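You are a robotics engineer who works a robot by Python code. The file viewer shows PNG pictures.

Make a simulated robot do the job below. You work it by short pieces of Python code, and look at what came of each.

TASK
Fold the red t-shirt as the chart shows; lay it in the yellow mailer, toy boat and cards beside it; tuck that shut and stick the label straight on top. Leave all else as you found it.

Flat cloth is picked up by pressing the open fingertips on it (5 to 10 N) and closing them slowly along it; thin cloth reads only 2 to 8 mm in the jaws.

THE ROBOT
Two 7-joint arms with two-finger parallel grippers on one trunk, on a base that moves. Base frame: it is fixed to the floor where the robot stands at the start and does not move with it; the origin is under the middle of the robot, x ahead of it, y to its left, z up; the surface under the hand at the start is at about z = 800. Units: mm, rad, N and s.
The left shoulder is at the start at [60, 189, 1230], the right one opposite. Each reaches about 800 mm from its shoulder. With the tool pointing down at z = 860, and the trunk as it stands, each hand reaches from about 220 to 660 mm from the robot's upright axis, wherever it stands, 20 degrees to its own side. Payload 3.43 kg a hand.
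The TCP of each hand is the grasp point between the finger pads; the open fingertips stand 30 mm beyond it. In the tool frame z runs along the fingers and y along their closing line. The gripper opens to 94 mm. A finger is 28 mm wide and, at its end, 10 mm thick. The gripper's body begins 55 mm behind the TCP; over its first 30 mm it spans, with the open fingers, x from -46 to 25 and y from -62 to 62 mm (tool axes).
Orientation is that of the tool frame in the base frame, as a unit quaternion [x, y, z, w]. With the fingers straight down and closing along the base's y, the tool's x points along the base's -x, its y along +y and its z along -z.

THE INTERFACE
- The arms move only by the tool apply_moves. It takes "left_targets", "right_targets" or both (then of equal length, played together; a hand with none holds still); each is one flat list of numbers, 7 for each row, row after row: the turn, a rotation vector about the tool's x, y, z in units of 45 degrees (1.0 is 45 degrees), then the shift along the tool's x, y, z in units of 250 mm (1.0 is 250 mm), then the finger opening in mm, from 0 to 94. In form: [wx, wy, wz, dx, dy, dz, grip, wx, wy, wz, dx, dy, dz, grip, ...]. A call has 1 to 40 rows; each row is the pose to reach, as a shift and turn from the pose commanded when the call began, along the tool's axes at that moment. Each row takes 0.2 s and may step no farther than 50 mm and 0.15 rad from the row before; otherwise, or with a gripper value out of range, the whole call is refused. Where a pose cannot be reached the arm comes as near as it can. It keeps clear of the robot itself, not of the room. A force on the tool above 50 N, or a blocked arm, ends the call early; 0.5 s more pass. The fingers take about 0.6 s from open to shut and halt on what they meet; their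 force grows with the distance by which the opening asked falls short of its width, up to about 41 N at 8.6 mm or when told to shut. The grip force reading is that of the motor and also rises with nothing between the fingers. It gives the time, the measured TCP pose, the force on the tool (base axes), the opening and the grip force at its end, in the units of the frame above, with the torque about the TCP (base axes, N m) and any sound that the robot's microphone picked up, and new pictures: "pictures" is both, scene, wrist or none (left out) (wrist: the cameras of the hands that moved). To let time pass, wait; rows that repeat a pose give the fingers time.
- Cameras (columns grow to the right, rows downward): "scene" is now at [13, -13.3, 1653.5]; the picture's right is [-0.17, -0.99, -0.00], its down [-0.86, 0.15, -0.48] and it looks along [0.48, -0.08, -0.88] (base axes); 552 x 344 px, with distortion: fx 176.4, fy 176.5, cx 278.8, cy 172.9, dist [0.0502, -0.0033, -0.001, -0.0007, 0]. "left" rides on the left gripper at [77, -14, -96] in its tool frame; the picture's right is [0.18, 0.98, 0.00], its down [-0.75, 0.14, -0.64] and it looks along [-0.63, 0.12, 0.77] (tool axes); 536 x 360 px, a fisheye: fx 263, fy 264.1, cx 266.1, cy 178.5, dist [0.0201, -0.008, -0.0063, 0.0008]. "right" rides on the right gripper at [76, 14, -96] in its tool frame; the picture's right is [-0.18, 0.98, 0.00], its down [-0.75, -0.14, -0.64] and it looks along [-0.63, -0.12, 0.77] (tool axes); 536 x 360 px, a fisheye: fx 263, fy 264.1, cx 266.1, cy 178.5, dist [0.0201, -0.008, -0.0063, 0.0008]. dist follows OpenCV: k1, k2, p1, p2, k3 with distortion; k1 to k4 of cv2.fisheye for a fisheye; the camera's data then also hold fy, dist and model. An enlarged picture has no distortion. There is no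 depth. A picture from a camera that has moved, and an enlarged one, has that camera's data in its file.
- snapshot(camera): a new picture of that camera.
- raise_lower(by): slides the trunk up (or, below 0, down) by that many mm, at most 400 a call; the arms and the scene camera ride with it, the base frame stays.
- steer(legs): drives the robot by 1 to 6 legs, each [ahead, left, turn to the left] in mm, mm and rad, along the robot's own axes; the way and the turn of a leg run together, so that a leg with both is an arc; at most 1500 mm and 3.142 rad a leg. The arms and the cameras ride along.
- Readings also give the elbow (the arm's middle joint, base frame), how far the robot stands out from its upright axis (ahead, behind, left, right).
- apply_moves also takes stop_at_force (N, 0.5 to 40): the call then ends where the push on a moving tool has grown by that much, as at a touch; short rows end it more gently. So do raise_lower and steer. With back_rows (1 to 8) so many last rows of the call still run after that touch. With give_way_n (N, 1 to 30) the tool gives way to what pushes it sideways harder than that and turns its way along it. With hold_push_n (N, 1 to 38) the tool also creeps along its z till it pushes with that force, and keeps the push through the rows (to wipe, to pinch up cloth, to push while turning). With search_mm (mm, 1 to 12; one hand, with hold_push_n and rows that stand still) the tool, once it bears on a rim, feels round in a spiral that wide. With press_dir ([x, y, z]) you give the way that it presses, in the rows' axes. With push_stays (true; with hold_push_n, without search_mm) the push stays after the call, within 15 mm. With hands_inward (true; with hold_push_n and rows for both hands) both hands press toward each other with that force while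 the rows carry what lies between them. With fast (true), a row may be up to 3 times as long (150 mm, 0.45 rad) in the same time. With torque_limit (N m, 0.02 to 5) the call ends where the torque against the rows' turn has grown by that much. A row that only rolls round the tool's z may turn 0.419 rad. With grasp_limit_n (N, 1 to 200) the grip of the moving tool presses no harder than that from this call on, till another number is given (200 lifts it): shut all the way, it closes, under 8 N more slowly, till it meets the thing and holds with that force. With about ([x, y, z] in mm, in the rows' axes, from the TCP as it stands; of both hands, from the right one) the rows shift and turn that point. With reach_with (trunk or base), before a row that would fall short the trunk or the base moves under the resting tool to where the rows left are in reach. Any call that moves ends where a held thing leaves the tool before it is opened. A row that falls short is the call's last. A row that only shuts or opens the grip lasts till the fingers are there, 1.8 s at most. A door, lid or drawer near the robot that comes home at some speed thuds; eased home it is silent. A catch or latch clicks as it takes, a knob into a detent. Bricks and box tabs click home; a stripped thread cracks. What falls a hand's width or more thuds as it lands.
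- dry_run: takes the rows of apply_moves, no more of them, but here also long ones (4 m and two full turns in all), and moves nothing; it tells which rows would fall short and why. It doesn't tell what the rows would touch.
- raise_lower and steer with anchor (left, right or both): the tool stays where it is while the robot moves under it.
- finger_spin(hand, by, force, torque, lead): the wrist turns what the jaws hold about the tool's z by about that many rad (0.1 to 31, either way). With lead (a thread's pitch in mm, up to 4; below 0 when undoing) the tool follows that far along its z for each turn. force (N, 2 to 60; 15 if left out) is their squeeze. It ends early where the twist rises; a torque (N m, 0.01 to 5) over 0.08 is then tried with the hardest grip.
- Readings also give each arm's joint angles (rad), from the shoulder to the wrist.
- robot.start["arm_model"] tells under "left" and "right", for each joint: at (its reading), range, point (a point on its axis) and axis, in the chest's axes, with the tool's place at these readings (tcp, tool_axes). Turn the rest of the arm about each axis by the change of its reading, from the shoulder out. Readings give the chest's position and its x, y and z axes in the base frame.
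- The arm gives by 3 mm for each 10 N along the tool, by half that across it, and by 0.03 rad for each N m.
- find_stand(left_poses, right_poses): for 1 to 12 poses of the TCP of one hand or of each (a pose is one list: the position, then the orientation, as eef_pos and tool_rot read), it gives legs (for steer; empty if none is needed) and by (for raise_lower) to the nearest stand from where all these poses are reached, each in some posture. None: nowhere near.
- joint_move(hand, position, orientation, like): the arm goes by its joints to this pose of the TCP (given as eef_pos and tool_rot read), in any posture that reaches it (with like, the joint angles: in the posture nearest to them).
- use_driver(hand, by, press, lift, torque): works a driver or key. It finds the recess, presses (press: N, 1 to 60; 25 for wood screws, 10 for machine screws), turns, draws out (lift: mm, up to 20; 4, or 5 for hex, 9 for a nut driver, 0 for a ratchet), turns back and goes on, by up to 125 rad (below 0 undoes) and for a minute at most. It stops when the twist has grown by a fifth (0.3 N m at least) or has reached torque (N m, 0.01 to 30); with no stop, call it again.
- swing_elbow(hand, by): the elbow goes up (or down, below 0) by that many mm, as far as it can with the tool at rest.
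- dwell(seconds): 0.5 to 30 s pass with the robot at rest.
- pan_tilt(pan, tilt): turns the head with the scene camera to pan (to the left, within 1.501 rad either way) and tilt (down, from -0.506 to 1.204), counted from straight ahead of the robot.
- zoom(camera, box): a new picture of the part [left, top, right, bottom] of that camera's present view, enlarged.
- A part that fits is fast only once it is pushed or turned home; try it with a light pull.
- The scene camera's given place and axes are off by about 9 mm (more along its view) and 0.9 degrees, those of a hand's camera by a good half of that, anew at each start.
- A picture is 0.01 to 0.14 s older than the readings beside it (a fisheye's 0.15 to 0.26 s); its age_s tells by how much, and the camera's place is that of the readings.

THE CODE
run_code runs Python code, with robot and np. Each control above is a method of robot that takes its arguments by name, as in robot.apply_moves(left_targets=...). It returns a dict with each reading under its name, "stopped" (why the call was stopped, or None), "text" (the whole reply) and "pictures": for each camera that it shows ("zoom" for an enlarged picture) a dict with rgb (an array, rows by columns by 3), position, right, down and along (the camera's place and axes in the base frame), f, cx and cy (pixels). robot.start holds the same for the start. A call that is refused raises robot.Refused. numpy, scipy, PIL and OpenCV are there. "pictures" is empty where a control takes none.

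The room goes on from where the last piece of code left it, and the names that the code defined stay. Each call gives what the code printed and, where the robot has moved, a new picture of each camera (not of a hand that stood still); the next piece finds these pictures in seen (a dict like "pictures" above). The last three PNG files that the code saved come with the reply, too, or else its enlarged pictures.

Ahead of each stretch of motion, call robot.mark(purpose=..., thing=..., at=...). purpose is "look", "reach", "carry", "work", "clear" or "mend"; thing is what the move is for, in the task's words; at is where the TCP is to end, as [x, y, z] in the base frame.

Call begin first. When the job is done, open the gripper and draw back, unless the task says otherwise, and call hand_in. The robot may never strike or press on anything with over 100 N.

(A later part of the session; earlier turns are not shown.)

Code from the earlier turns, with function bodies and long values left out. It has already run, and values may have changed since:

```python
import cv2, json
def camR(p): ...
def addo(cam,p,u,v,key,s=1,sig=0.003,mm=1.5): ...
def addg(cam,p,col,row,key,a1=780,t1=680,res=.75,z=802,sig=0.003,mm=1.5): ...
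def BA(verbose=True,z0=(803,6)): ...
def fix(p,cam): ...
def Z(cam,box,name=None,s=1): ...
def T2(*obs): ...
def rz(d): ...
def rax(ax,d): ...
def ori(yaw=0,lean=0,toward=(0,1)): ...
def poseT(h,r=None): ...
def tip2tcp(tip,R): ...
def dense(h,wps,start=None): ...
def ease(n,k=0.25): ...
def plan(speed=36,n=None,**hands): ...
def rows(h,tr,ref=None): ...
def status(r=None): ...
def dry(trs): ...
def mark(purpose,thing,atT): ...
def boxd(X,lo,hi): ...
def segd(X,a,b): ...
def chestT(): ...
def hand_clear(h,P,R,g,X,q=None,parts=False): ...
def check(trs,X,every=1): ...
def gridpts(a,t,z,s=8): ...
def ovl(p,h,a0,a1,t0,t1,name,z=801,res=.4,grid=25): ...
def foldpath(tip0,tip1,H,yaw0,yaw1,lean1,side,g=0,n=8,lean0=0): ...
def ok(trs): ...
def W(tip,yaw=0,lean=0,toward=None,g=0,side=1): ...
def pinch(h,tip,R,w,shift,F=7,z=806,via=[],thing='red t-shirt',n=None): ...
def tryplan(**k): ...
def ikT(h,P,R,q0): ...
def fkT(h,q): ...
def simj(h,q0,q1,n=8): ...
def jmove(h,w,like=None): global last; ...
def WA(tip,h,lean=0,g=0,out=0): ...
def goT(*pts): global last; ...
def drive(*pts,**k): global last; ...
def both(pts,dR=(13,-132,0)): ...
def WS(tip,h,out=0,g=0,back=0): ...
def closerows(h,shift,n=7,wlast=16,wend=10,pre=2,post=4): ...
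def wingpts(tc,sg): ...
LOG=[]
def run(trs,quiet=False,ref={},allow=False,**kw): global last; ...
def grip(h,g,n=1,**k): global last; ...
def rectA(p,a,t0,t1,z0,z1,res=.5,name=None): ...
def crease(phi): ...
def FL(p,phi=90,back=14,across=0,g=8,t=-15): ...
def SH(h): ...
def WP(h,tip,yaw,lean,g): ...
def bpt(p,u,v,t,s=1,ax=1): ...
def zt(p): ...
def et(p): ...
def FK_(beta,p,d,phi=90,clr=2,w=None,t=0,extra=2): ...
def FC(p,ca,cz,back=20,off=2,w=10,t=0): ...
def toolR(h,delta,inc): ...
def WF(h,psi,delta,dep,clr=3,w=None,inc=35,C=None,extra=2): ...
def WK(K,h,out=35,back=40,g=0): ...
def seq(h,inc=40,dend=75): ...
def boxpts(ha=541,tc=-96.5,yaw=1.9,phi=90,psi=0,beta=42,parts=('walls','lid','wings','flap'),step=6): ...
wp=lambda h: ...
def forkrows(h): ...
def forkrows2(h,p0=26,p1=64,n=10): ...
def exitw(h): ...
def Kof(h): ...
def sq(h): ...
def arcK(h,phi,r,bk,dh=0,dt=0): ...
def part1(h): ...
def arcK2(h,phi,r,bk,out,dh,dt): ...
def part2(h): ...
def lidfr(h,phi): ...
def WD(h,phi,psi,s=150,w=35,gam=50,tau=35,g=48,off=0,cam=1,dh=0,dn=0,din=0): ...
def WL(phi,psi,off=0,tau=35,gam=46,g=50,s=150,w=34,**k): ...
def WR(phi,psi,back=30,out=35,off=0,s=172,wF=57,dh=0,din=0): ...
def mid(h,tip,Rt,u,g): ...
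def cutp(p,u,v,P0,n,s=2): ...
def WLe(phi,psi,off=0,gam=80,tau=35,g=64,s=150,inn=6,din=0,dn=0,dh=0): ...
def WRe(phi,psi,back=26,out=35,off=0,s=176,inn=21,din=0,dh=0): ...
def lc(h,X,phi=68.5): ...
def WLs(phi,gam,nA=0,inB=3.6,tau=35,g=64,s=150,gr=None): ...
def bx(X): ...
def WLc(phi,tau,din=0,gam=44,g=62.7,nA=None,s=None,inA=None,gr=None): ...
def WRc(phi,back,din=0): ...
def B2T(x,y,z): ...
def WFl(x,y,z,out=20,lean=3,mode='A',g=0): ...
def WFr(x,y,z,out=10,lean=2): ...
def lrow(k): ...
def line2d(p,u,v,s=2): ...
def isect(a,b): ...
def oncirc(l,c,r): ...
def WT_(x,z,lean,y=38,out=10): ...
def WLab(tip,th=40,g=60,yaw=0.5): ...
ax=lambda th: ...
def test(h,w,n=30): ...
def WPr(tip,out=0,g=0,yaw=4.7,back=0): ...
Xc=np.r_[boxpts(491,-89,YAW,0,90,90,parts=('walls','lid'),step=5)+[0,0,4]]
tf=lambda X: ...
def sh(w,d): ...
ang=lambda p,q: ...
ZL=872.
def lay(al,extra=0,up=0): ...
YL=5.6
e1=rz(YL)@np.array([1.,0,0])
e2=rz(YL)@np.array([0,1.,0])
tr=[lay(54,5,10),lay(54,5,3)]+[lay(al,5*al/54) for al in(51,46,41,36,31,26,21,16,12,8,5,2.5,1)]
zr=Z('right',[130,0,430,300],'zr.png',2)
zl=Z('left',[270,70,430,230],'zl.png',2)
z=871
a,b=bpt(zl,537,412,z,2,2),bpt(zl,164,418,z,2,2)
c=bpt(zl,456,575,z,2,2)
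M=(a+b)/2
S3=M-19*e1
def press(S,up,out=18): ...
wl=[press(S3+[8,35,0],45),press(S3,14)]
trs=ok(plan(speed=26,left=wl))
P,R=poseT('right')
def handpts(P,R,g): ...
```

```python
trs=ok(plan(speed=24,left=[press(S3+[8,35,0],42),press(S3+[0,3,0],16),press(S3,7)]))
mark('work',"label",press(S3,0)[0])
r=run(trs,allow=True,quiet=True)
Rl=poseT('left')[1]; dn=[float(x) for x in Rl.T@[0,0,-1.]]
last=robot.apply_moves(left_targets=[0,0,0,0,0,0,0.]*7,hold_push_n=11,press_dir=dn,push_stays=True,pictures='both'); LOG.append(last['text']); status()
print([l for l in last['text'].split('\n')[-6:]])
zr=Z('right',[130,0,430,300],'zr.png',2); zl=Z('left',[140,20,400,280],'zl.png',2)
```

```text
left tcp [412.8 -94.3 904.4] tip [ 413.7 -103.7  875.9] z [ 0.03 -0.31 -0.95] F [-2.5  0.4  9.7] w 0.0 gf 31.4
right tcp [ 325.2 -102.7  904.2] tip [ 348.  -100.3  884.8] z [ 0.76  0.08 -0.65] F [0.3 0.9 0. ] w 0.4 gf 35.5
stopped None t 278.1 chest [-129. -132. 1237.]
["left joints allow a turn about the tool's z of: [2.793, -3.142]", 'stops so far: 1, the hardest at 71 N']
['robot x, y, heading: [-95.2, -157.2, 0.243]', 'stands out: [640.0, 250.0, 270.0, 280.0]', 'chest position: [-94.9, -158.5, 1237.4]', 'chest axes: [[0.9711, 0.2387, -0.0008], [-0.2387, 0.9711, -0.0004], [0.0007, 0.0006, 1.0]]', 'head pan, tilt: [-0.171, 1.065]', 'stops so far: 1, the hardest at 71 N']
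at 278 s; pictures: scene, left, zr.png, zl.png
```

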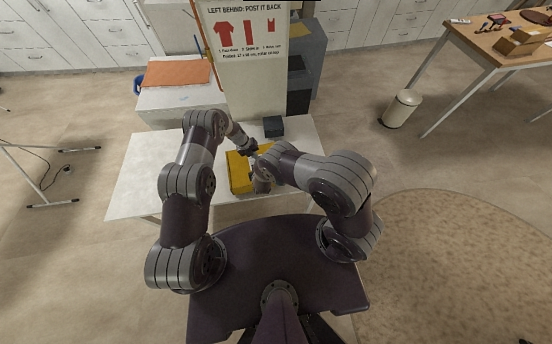

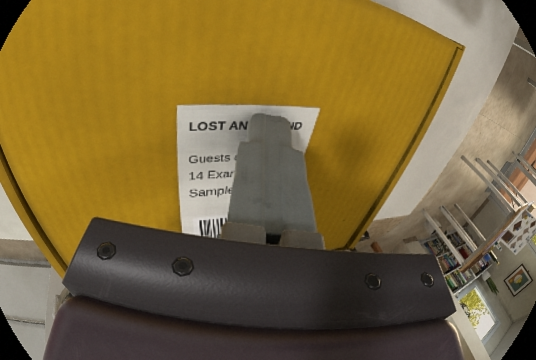

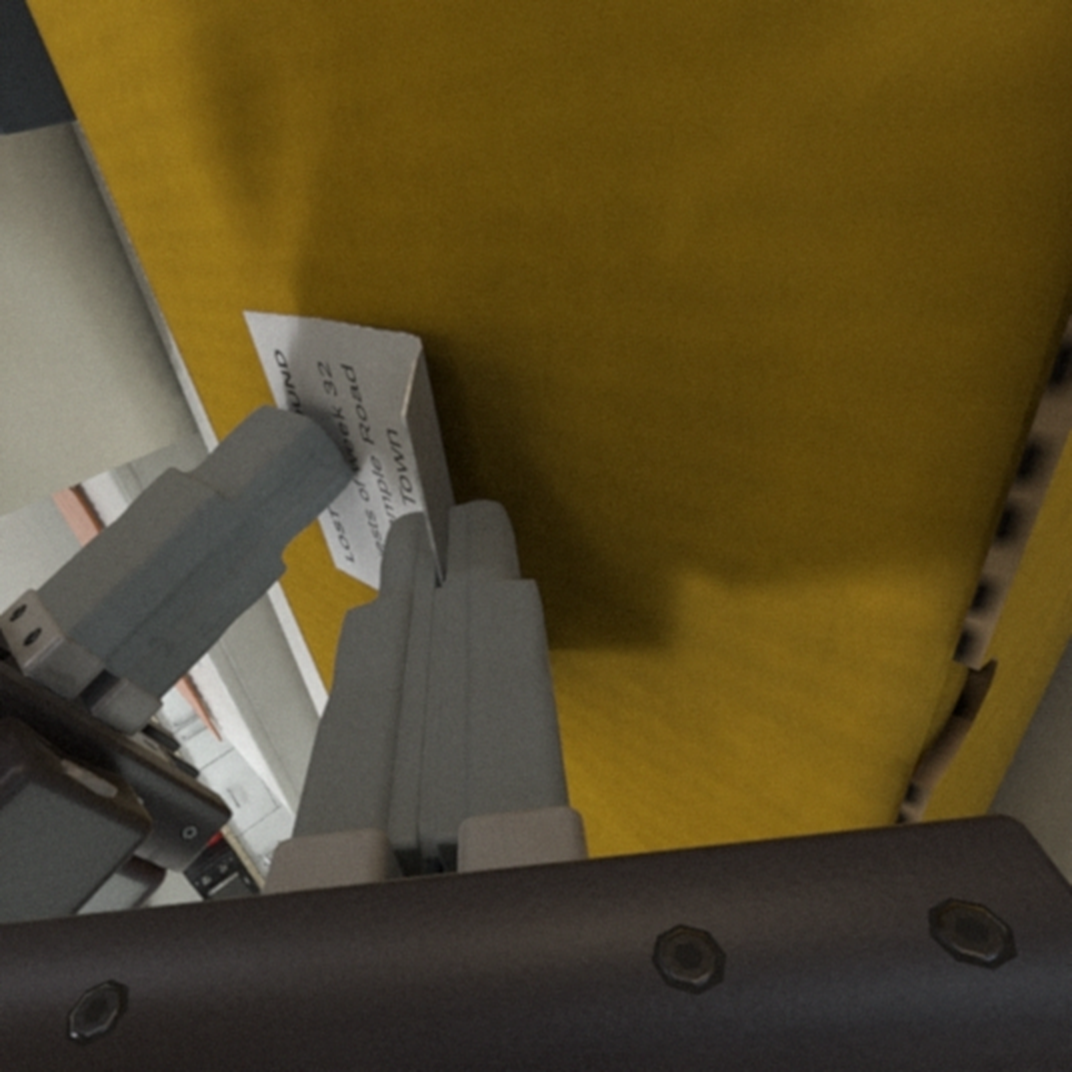

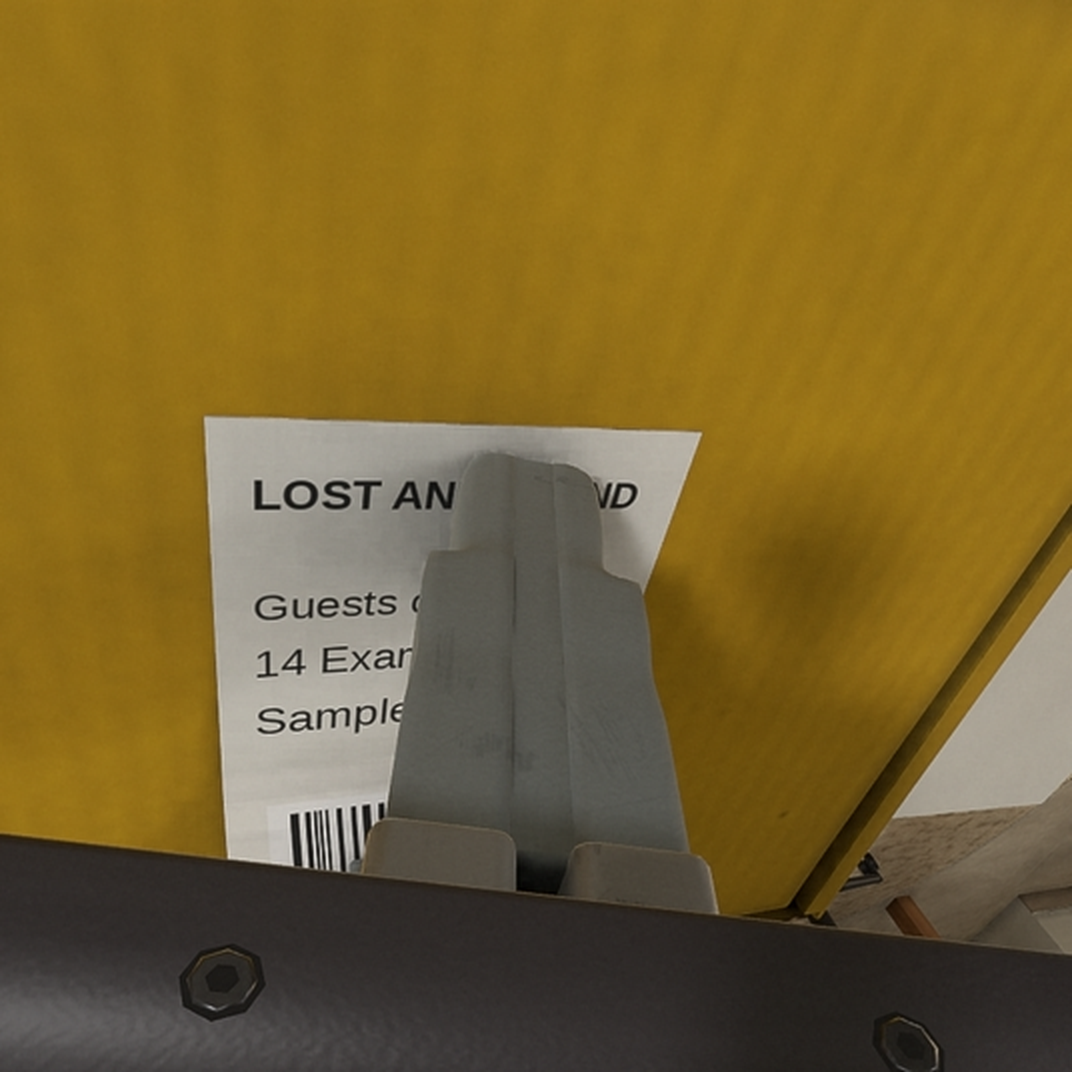

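```python
P,R=poseT('right'); up=-R[:,1] if R[2,1]<0 else R[:,1]
tr=[(P+2*up,R,14),(P+4*up,R,14),(P+4*up-6*e1,R,14),(P+4*up-17*e1,R,14),(P+4*up-31*e1,R,14),(P+4*up-44*e1+[0,0,4],R,17)]
f,Ln=dense('right',[WLab([292,-140,918],42,35,YL),WLab([300,-250,965],52,55,YL),WLab([320,-345,990],62,60,YL)],start=tr[-1])
tr+=[f(u) for u in np.cumsum([.06,.09,.11,.12,.13,.13,.12,.1,.08,.04,.02])]
ok({'right':tr}); check({'right':tr},np.r_[Xc,handpts(*poseT('left'),0)],2)
mark('clear',"label",tr[-1][0])
r=run({'right':tr},pictures='both',allow=True)
zs=Z('scene',[225,135,295,200],'zs.png',2); zl=Z('left',[140,20,400,280],'zl.png',2)
```

```text
right [(5, 'f1'), (5, 'f1'), (8, 'f1'), (25, 'f1'), (49, 'f1'), (69, 'f1'), (97, 'f1'), (121, 'f1')] q [ 0.12  0.07  0.99  1.78 -0.49 -0.22 -1.28]
left tcp [412.8 -94.5 904.3] tip [ 413.8 -103.9  875.8] z [ 0.03 -0.31 -0.95] F [-2.2  2.1 11.4] w 0.0 gf 31.9
right tcp [ 305.6 -347.2 1016.8] tip [ 319.6 -345.8  990.3] z [ 0.47  0.05 -0.88] F [-0.7  0.5  0.1] w 58.1 gf 0.1
stopped None t 282.0 chest [-129. -133. 1241.]
["right joints allow a turn about the tool's z of: [4.538, -3.491]", 'stops so far: 1, the hardest at 71 N']
at 282 s; pictures: scene, right, zs.png, zl.png
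```

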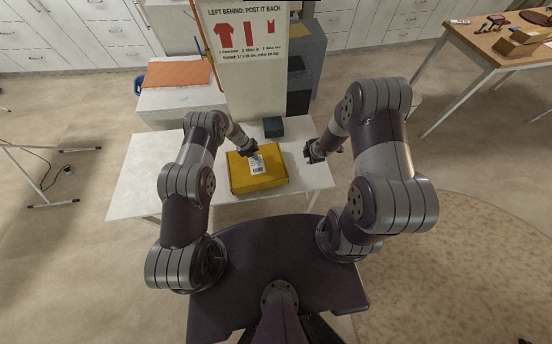

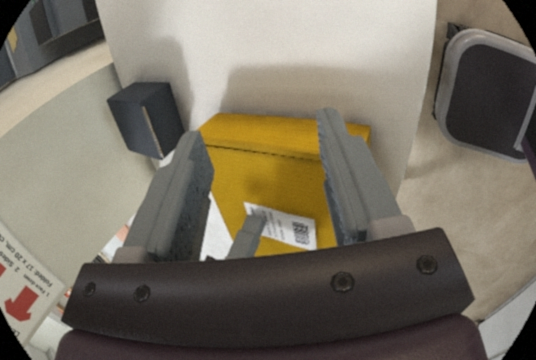

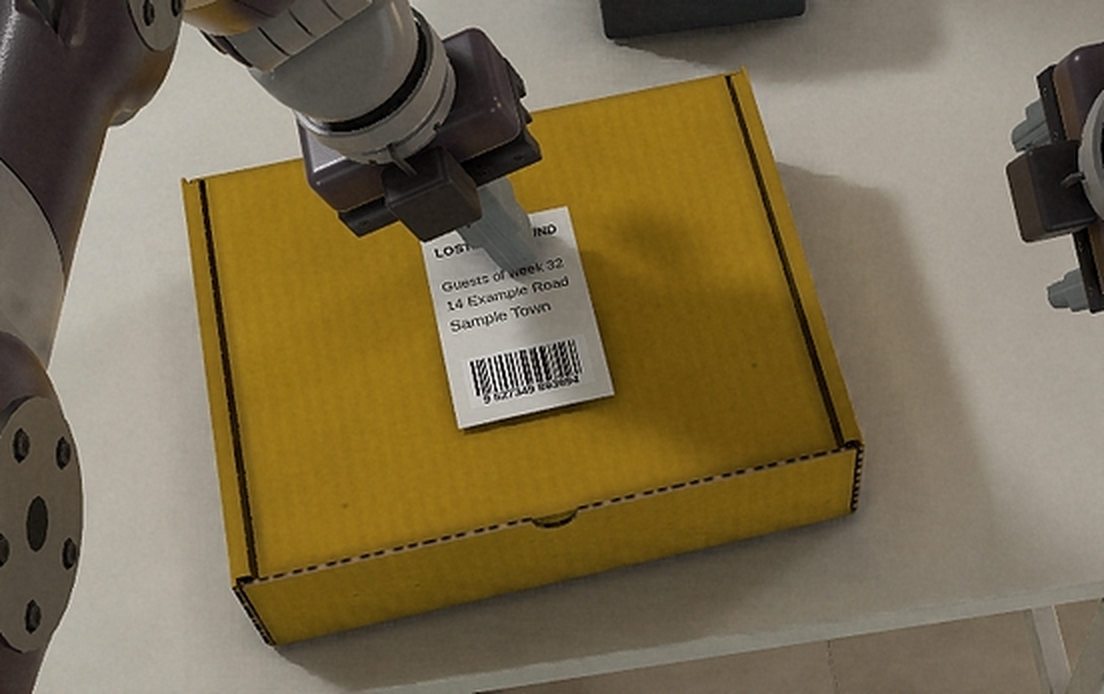

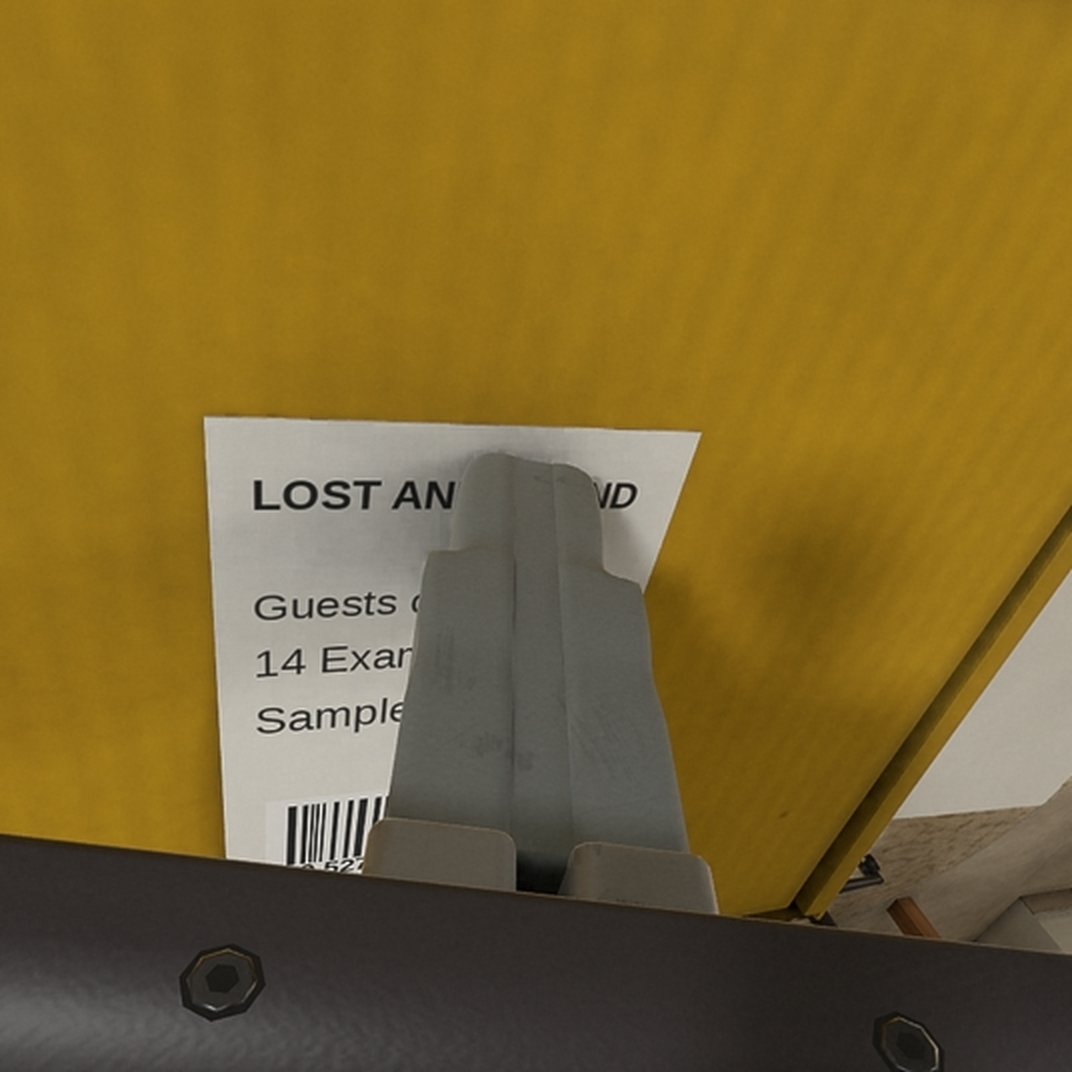

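```python
def dab(S0,S1):
    tr=[press(S0,5),press(S0+(S1-S0)*.3,13),press(S0+(S1-S0)*.8,14),press(S1,9),press(S1,4)]
    ok({'left':tr}); mark('work',"label",press(S1,0)[0])
    run({'left':tr},allow=True,quiet=True)
    global last
    Rl=poseT('left')[1]; dn=[float(x) for x in Rl.T@[0,0,-1.]]
    last=robot.apply_moves(left_targets=[0,0,0,0,0,0,0.]*7,hold_push_n=12,press_dir=dn); LOG.append(last['text']); status()
S2=S3-37.7*e1; S1=S3-75.4*e1
dab(S3,S2); dab(S2,S1)
zs=Z('scene',[225,135,295,200],'zs.png',2); zr=Z('right',[220,170,340,290],'zr.png',2)
```

```text
left tcp [374.2 -97.7 903.7] tip [ 375.1 -107.   875.2] z [ 0.03 -0.31 -0.95] F [-2.4  0.  12.2] w 0.0 gf 32.0
right tcp [ 305.6 -347.4 1017.5] tip [ 319.6 -346.1  991. ] z [ 0.47  0.04 -0.88] F [-0.4  0.3  0. ] w 58.1 gf 0.0
stopped None t 284.9 chest [-130. -133. 1241.]
["left joints allow a turn about the tool's z of: [2.793, -3.316]", 'stops so far: 1, the hardest at 71 N']
left tcp [ 337.7 -102.   903. ] tip [ 338.5 -111.   874.4] z [ 0.03 -0.3  -0.95] F [-1.9 -0.1 11.9] w 0.0 gf 32.1
right tcp [ 305.7 -347.4 1017.5] tip [ 319.7 -346.1  991. ] z [ 0.47  0.04 -0.88] F [-0.6  0.5  0.2] w 58.1 gf 0.1
stopped None t 287.9 chest [-130. -133. 1241.]
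["left joints allow a turn about the tool's z of: [2.793, -3.665]", 'stops so far: 1, the hardest at 71 N']
at 288 s; pictures: scene, left, zs.png, zr.png
```

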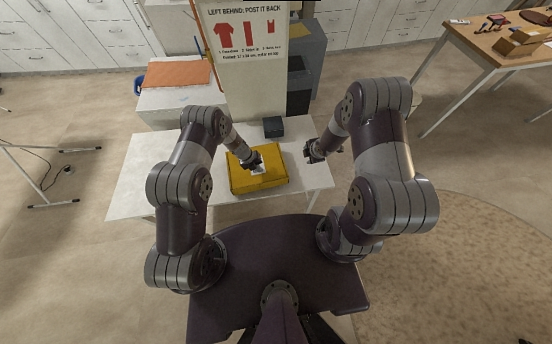

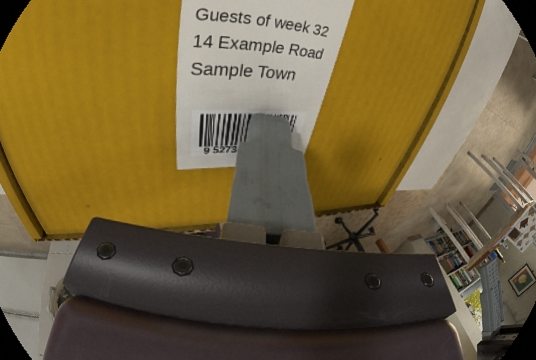

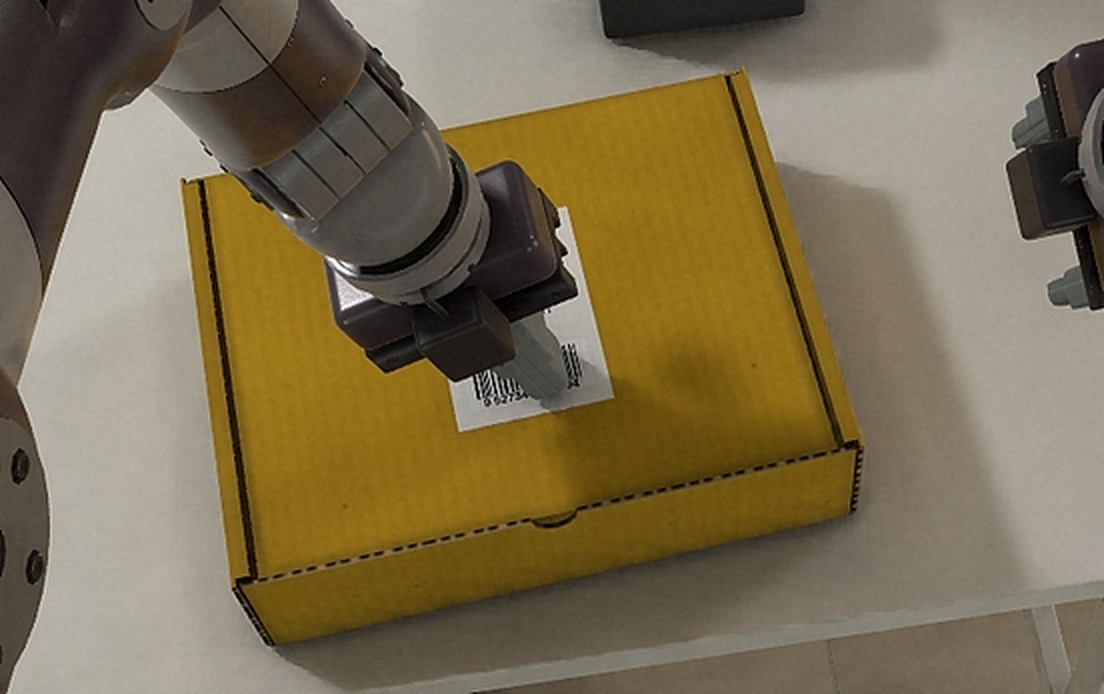

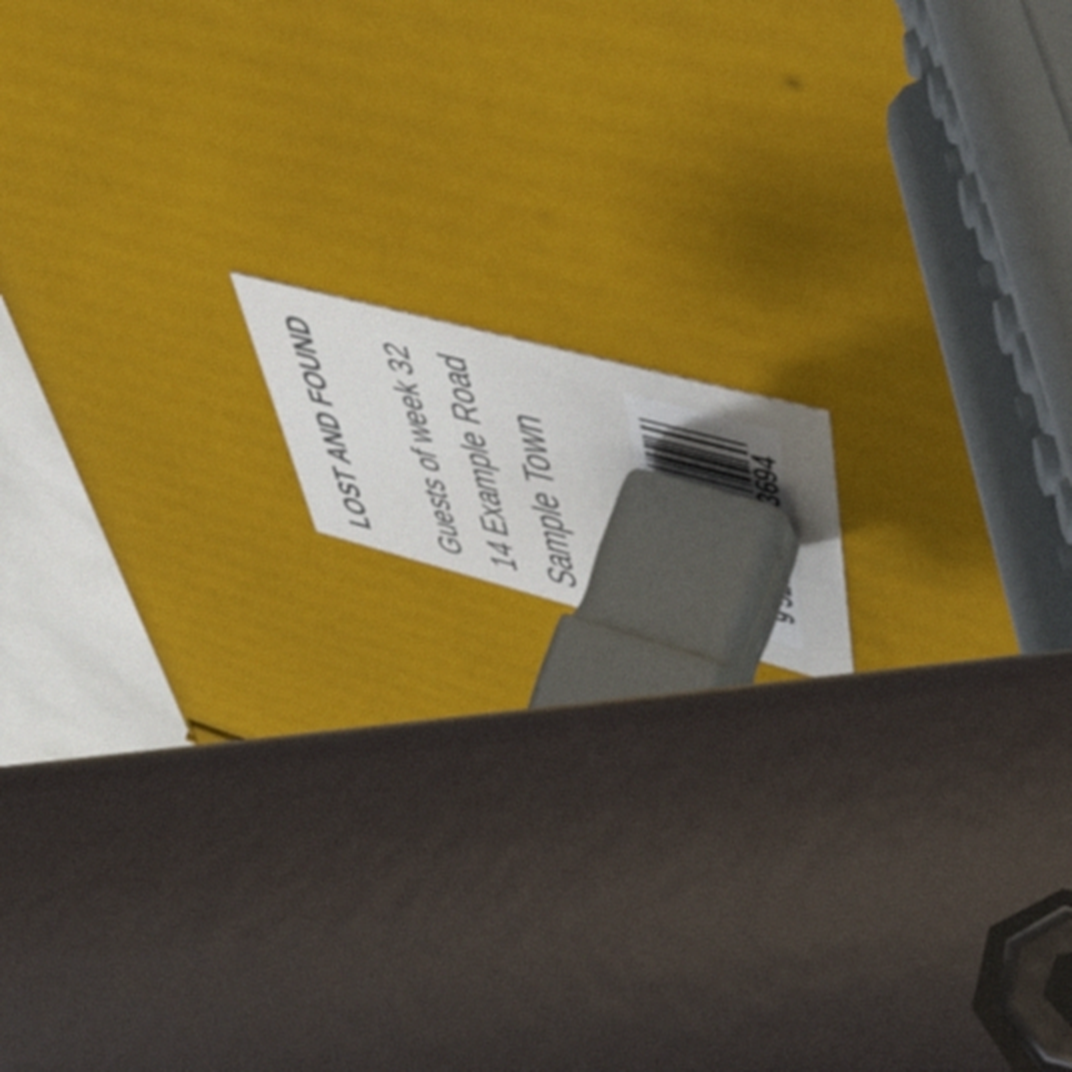

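```python
P,R=poseT('left')
wl=[(P+[0,3,22],R,0),WPr([335,20,955],20,40,YL,10),WPr([330,140,990],20,60,YL,20)]
trs=ok(plan(speed=34,left=wl))
mark('clear',"label and mailer",trs['left'][-1][0])
r=run(trs,pictures='both',allow=True)
zs=Z('scene',[225,135,295,200],'zs.png',2); zr=Z('right',[190,100,380,290],'zr.png',2); zw=Z('scene',[90,90,350,250],'zw.png',2)
```

```text
left tcp [ 319.   151.5 1010.9] tip [329.6 141.9 984.5] z [ 0.35 -0.32 -0.88] F [ 0.3 -0.5 -0.4] w 58.5 gf 0.1
right tcp [ 306.4 -346.8 1017.7] tip [ 320.4 -345.5  991.2] z [ 0.47  0.04 -0.88] F [-0.5  0.4  0.3] w 58.1 gf 0.1
stopped None t 290.5 chest [-129. -132. 1241.]
["left joints allow a turn about the tool's z of: [1.92, -4.712]", 'stops so far: 1, the hardest at 71 N']
at 291 s; pictures: scene, left, zs.png, zr.png, zw.png
```

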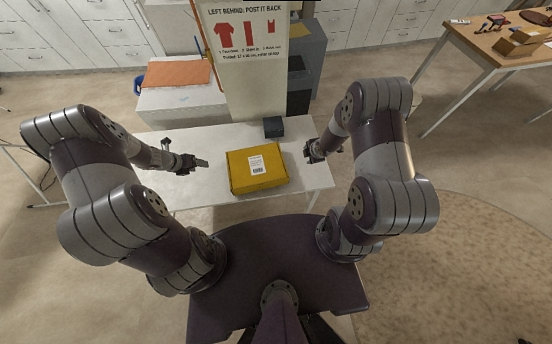

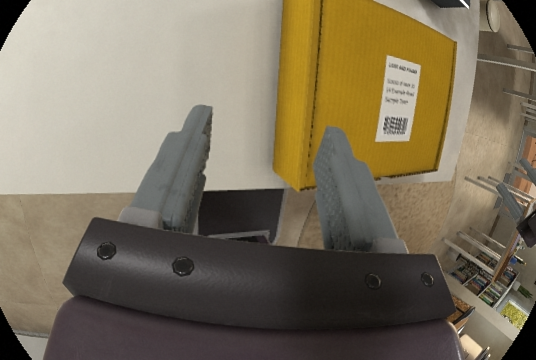

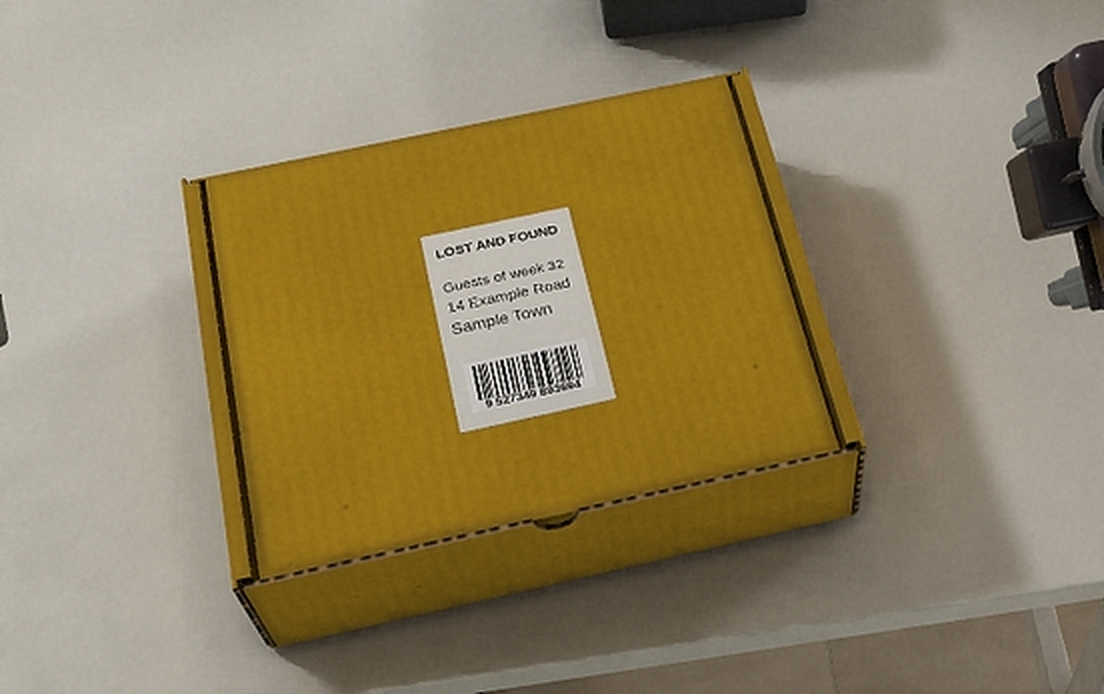

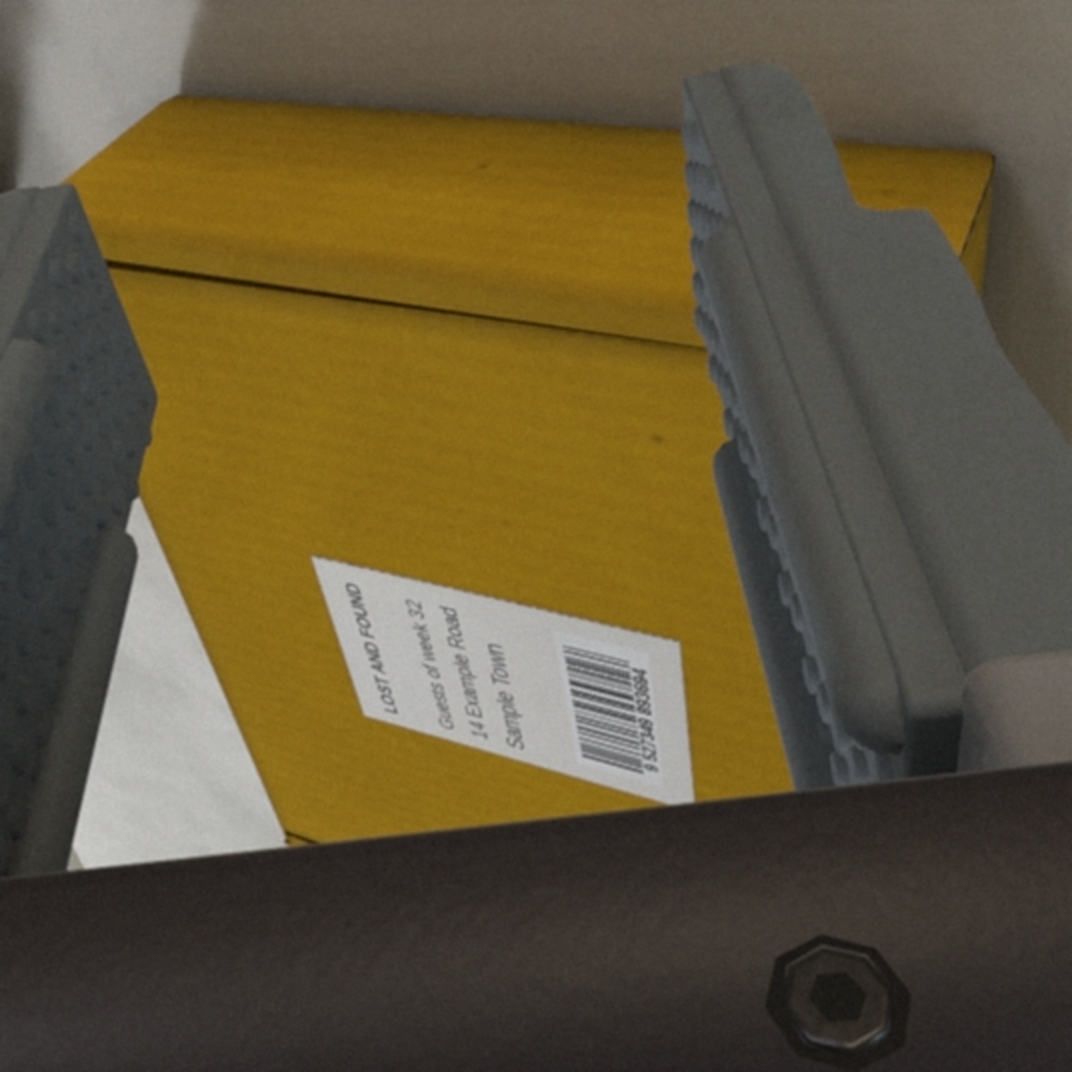

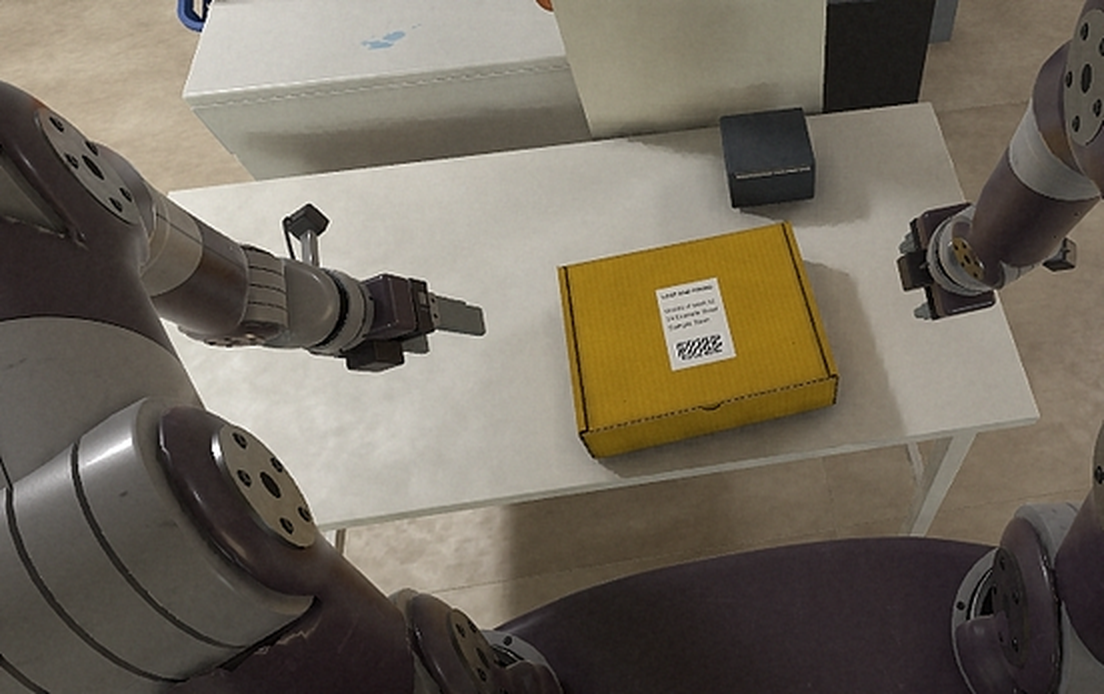

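```python
f=lambda u,v:bpt(zs,u,v,871,2,2)
lab=[f(420,238),f(568,207),f(616,398),f(461,433)]; lid=[f(205,180),f(728,75),f(843,447),f(256,578)]
for nm,q in(('label',lab),('lid',lid)):
    print(nm,[round(x,1) for x in(ang(q[3],q[0]),ang(q[2],q[1]),ang(q[1],q[0])-90,ang(q[2],q[3])-90)],np.mean(q,0).round(1))
last=robot.dwell(seconds=4); LOG.append(last['text'])
z2=Z('scene',[225,135,295,200],'z2.png',2)
print('picture change',np.abs(cv2.GaussianBlur(z2['rgb'].astype(float),(0,0),2)-cv2.GaussianBlur(zs['rgb'].astype(float),(0,0),2))[:,:450].max().round(1))
print([l for t in LOG for l in t.split('\n') if any(k in l.lower() for k in('thud','crack','click','sound','heard'))])
print([l for l in last['text'].split('\n') if 'stops so far' in l])
```

```text
label [np.float64(6.0), np.float64(5.7), np.float64(5.9), np.float64(6.0)] [370.6 -99.6 871. ]
lid [np.float64(5.1), np.float64(5.5), np.float64(5.7), np.float64(5.5)] [375.7 -97.4 871. ]
picture change 11.8
[]
['stops so far: 1, the hardest at 71 N']
at 295 s; pictures: scene, z2.png
```

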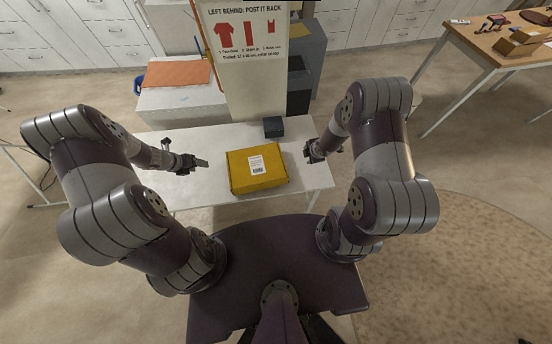

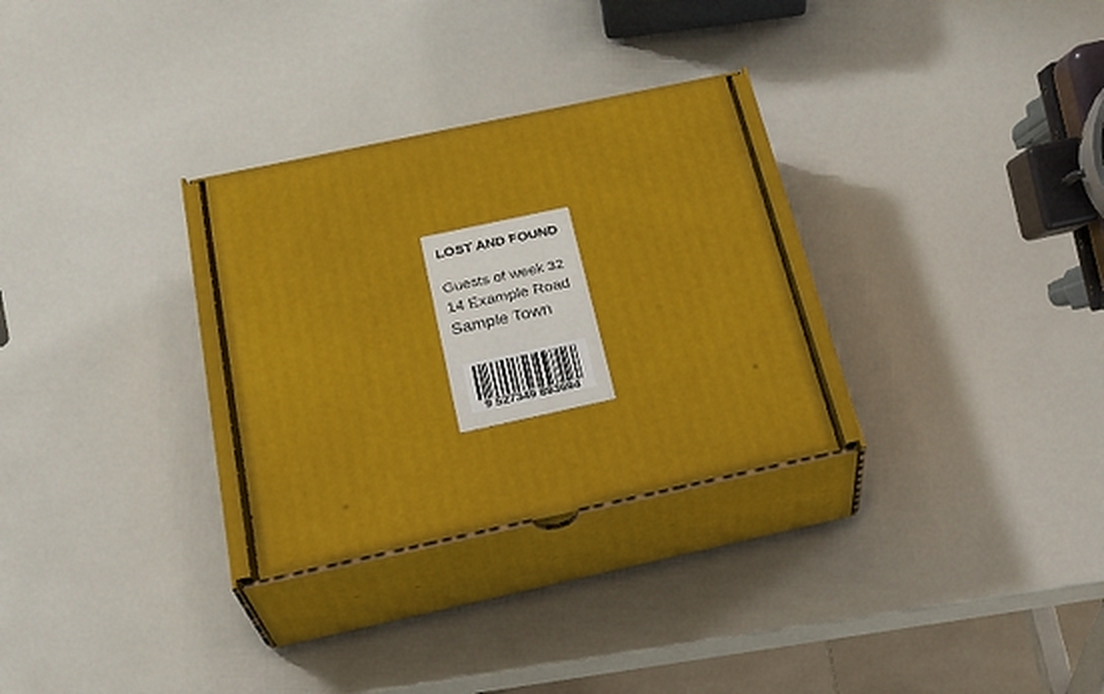

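Request:
hand_in()

```text
Handed in.
```

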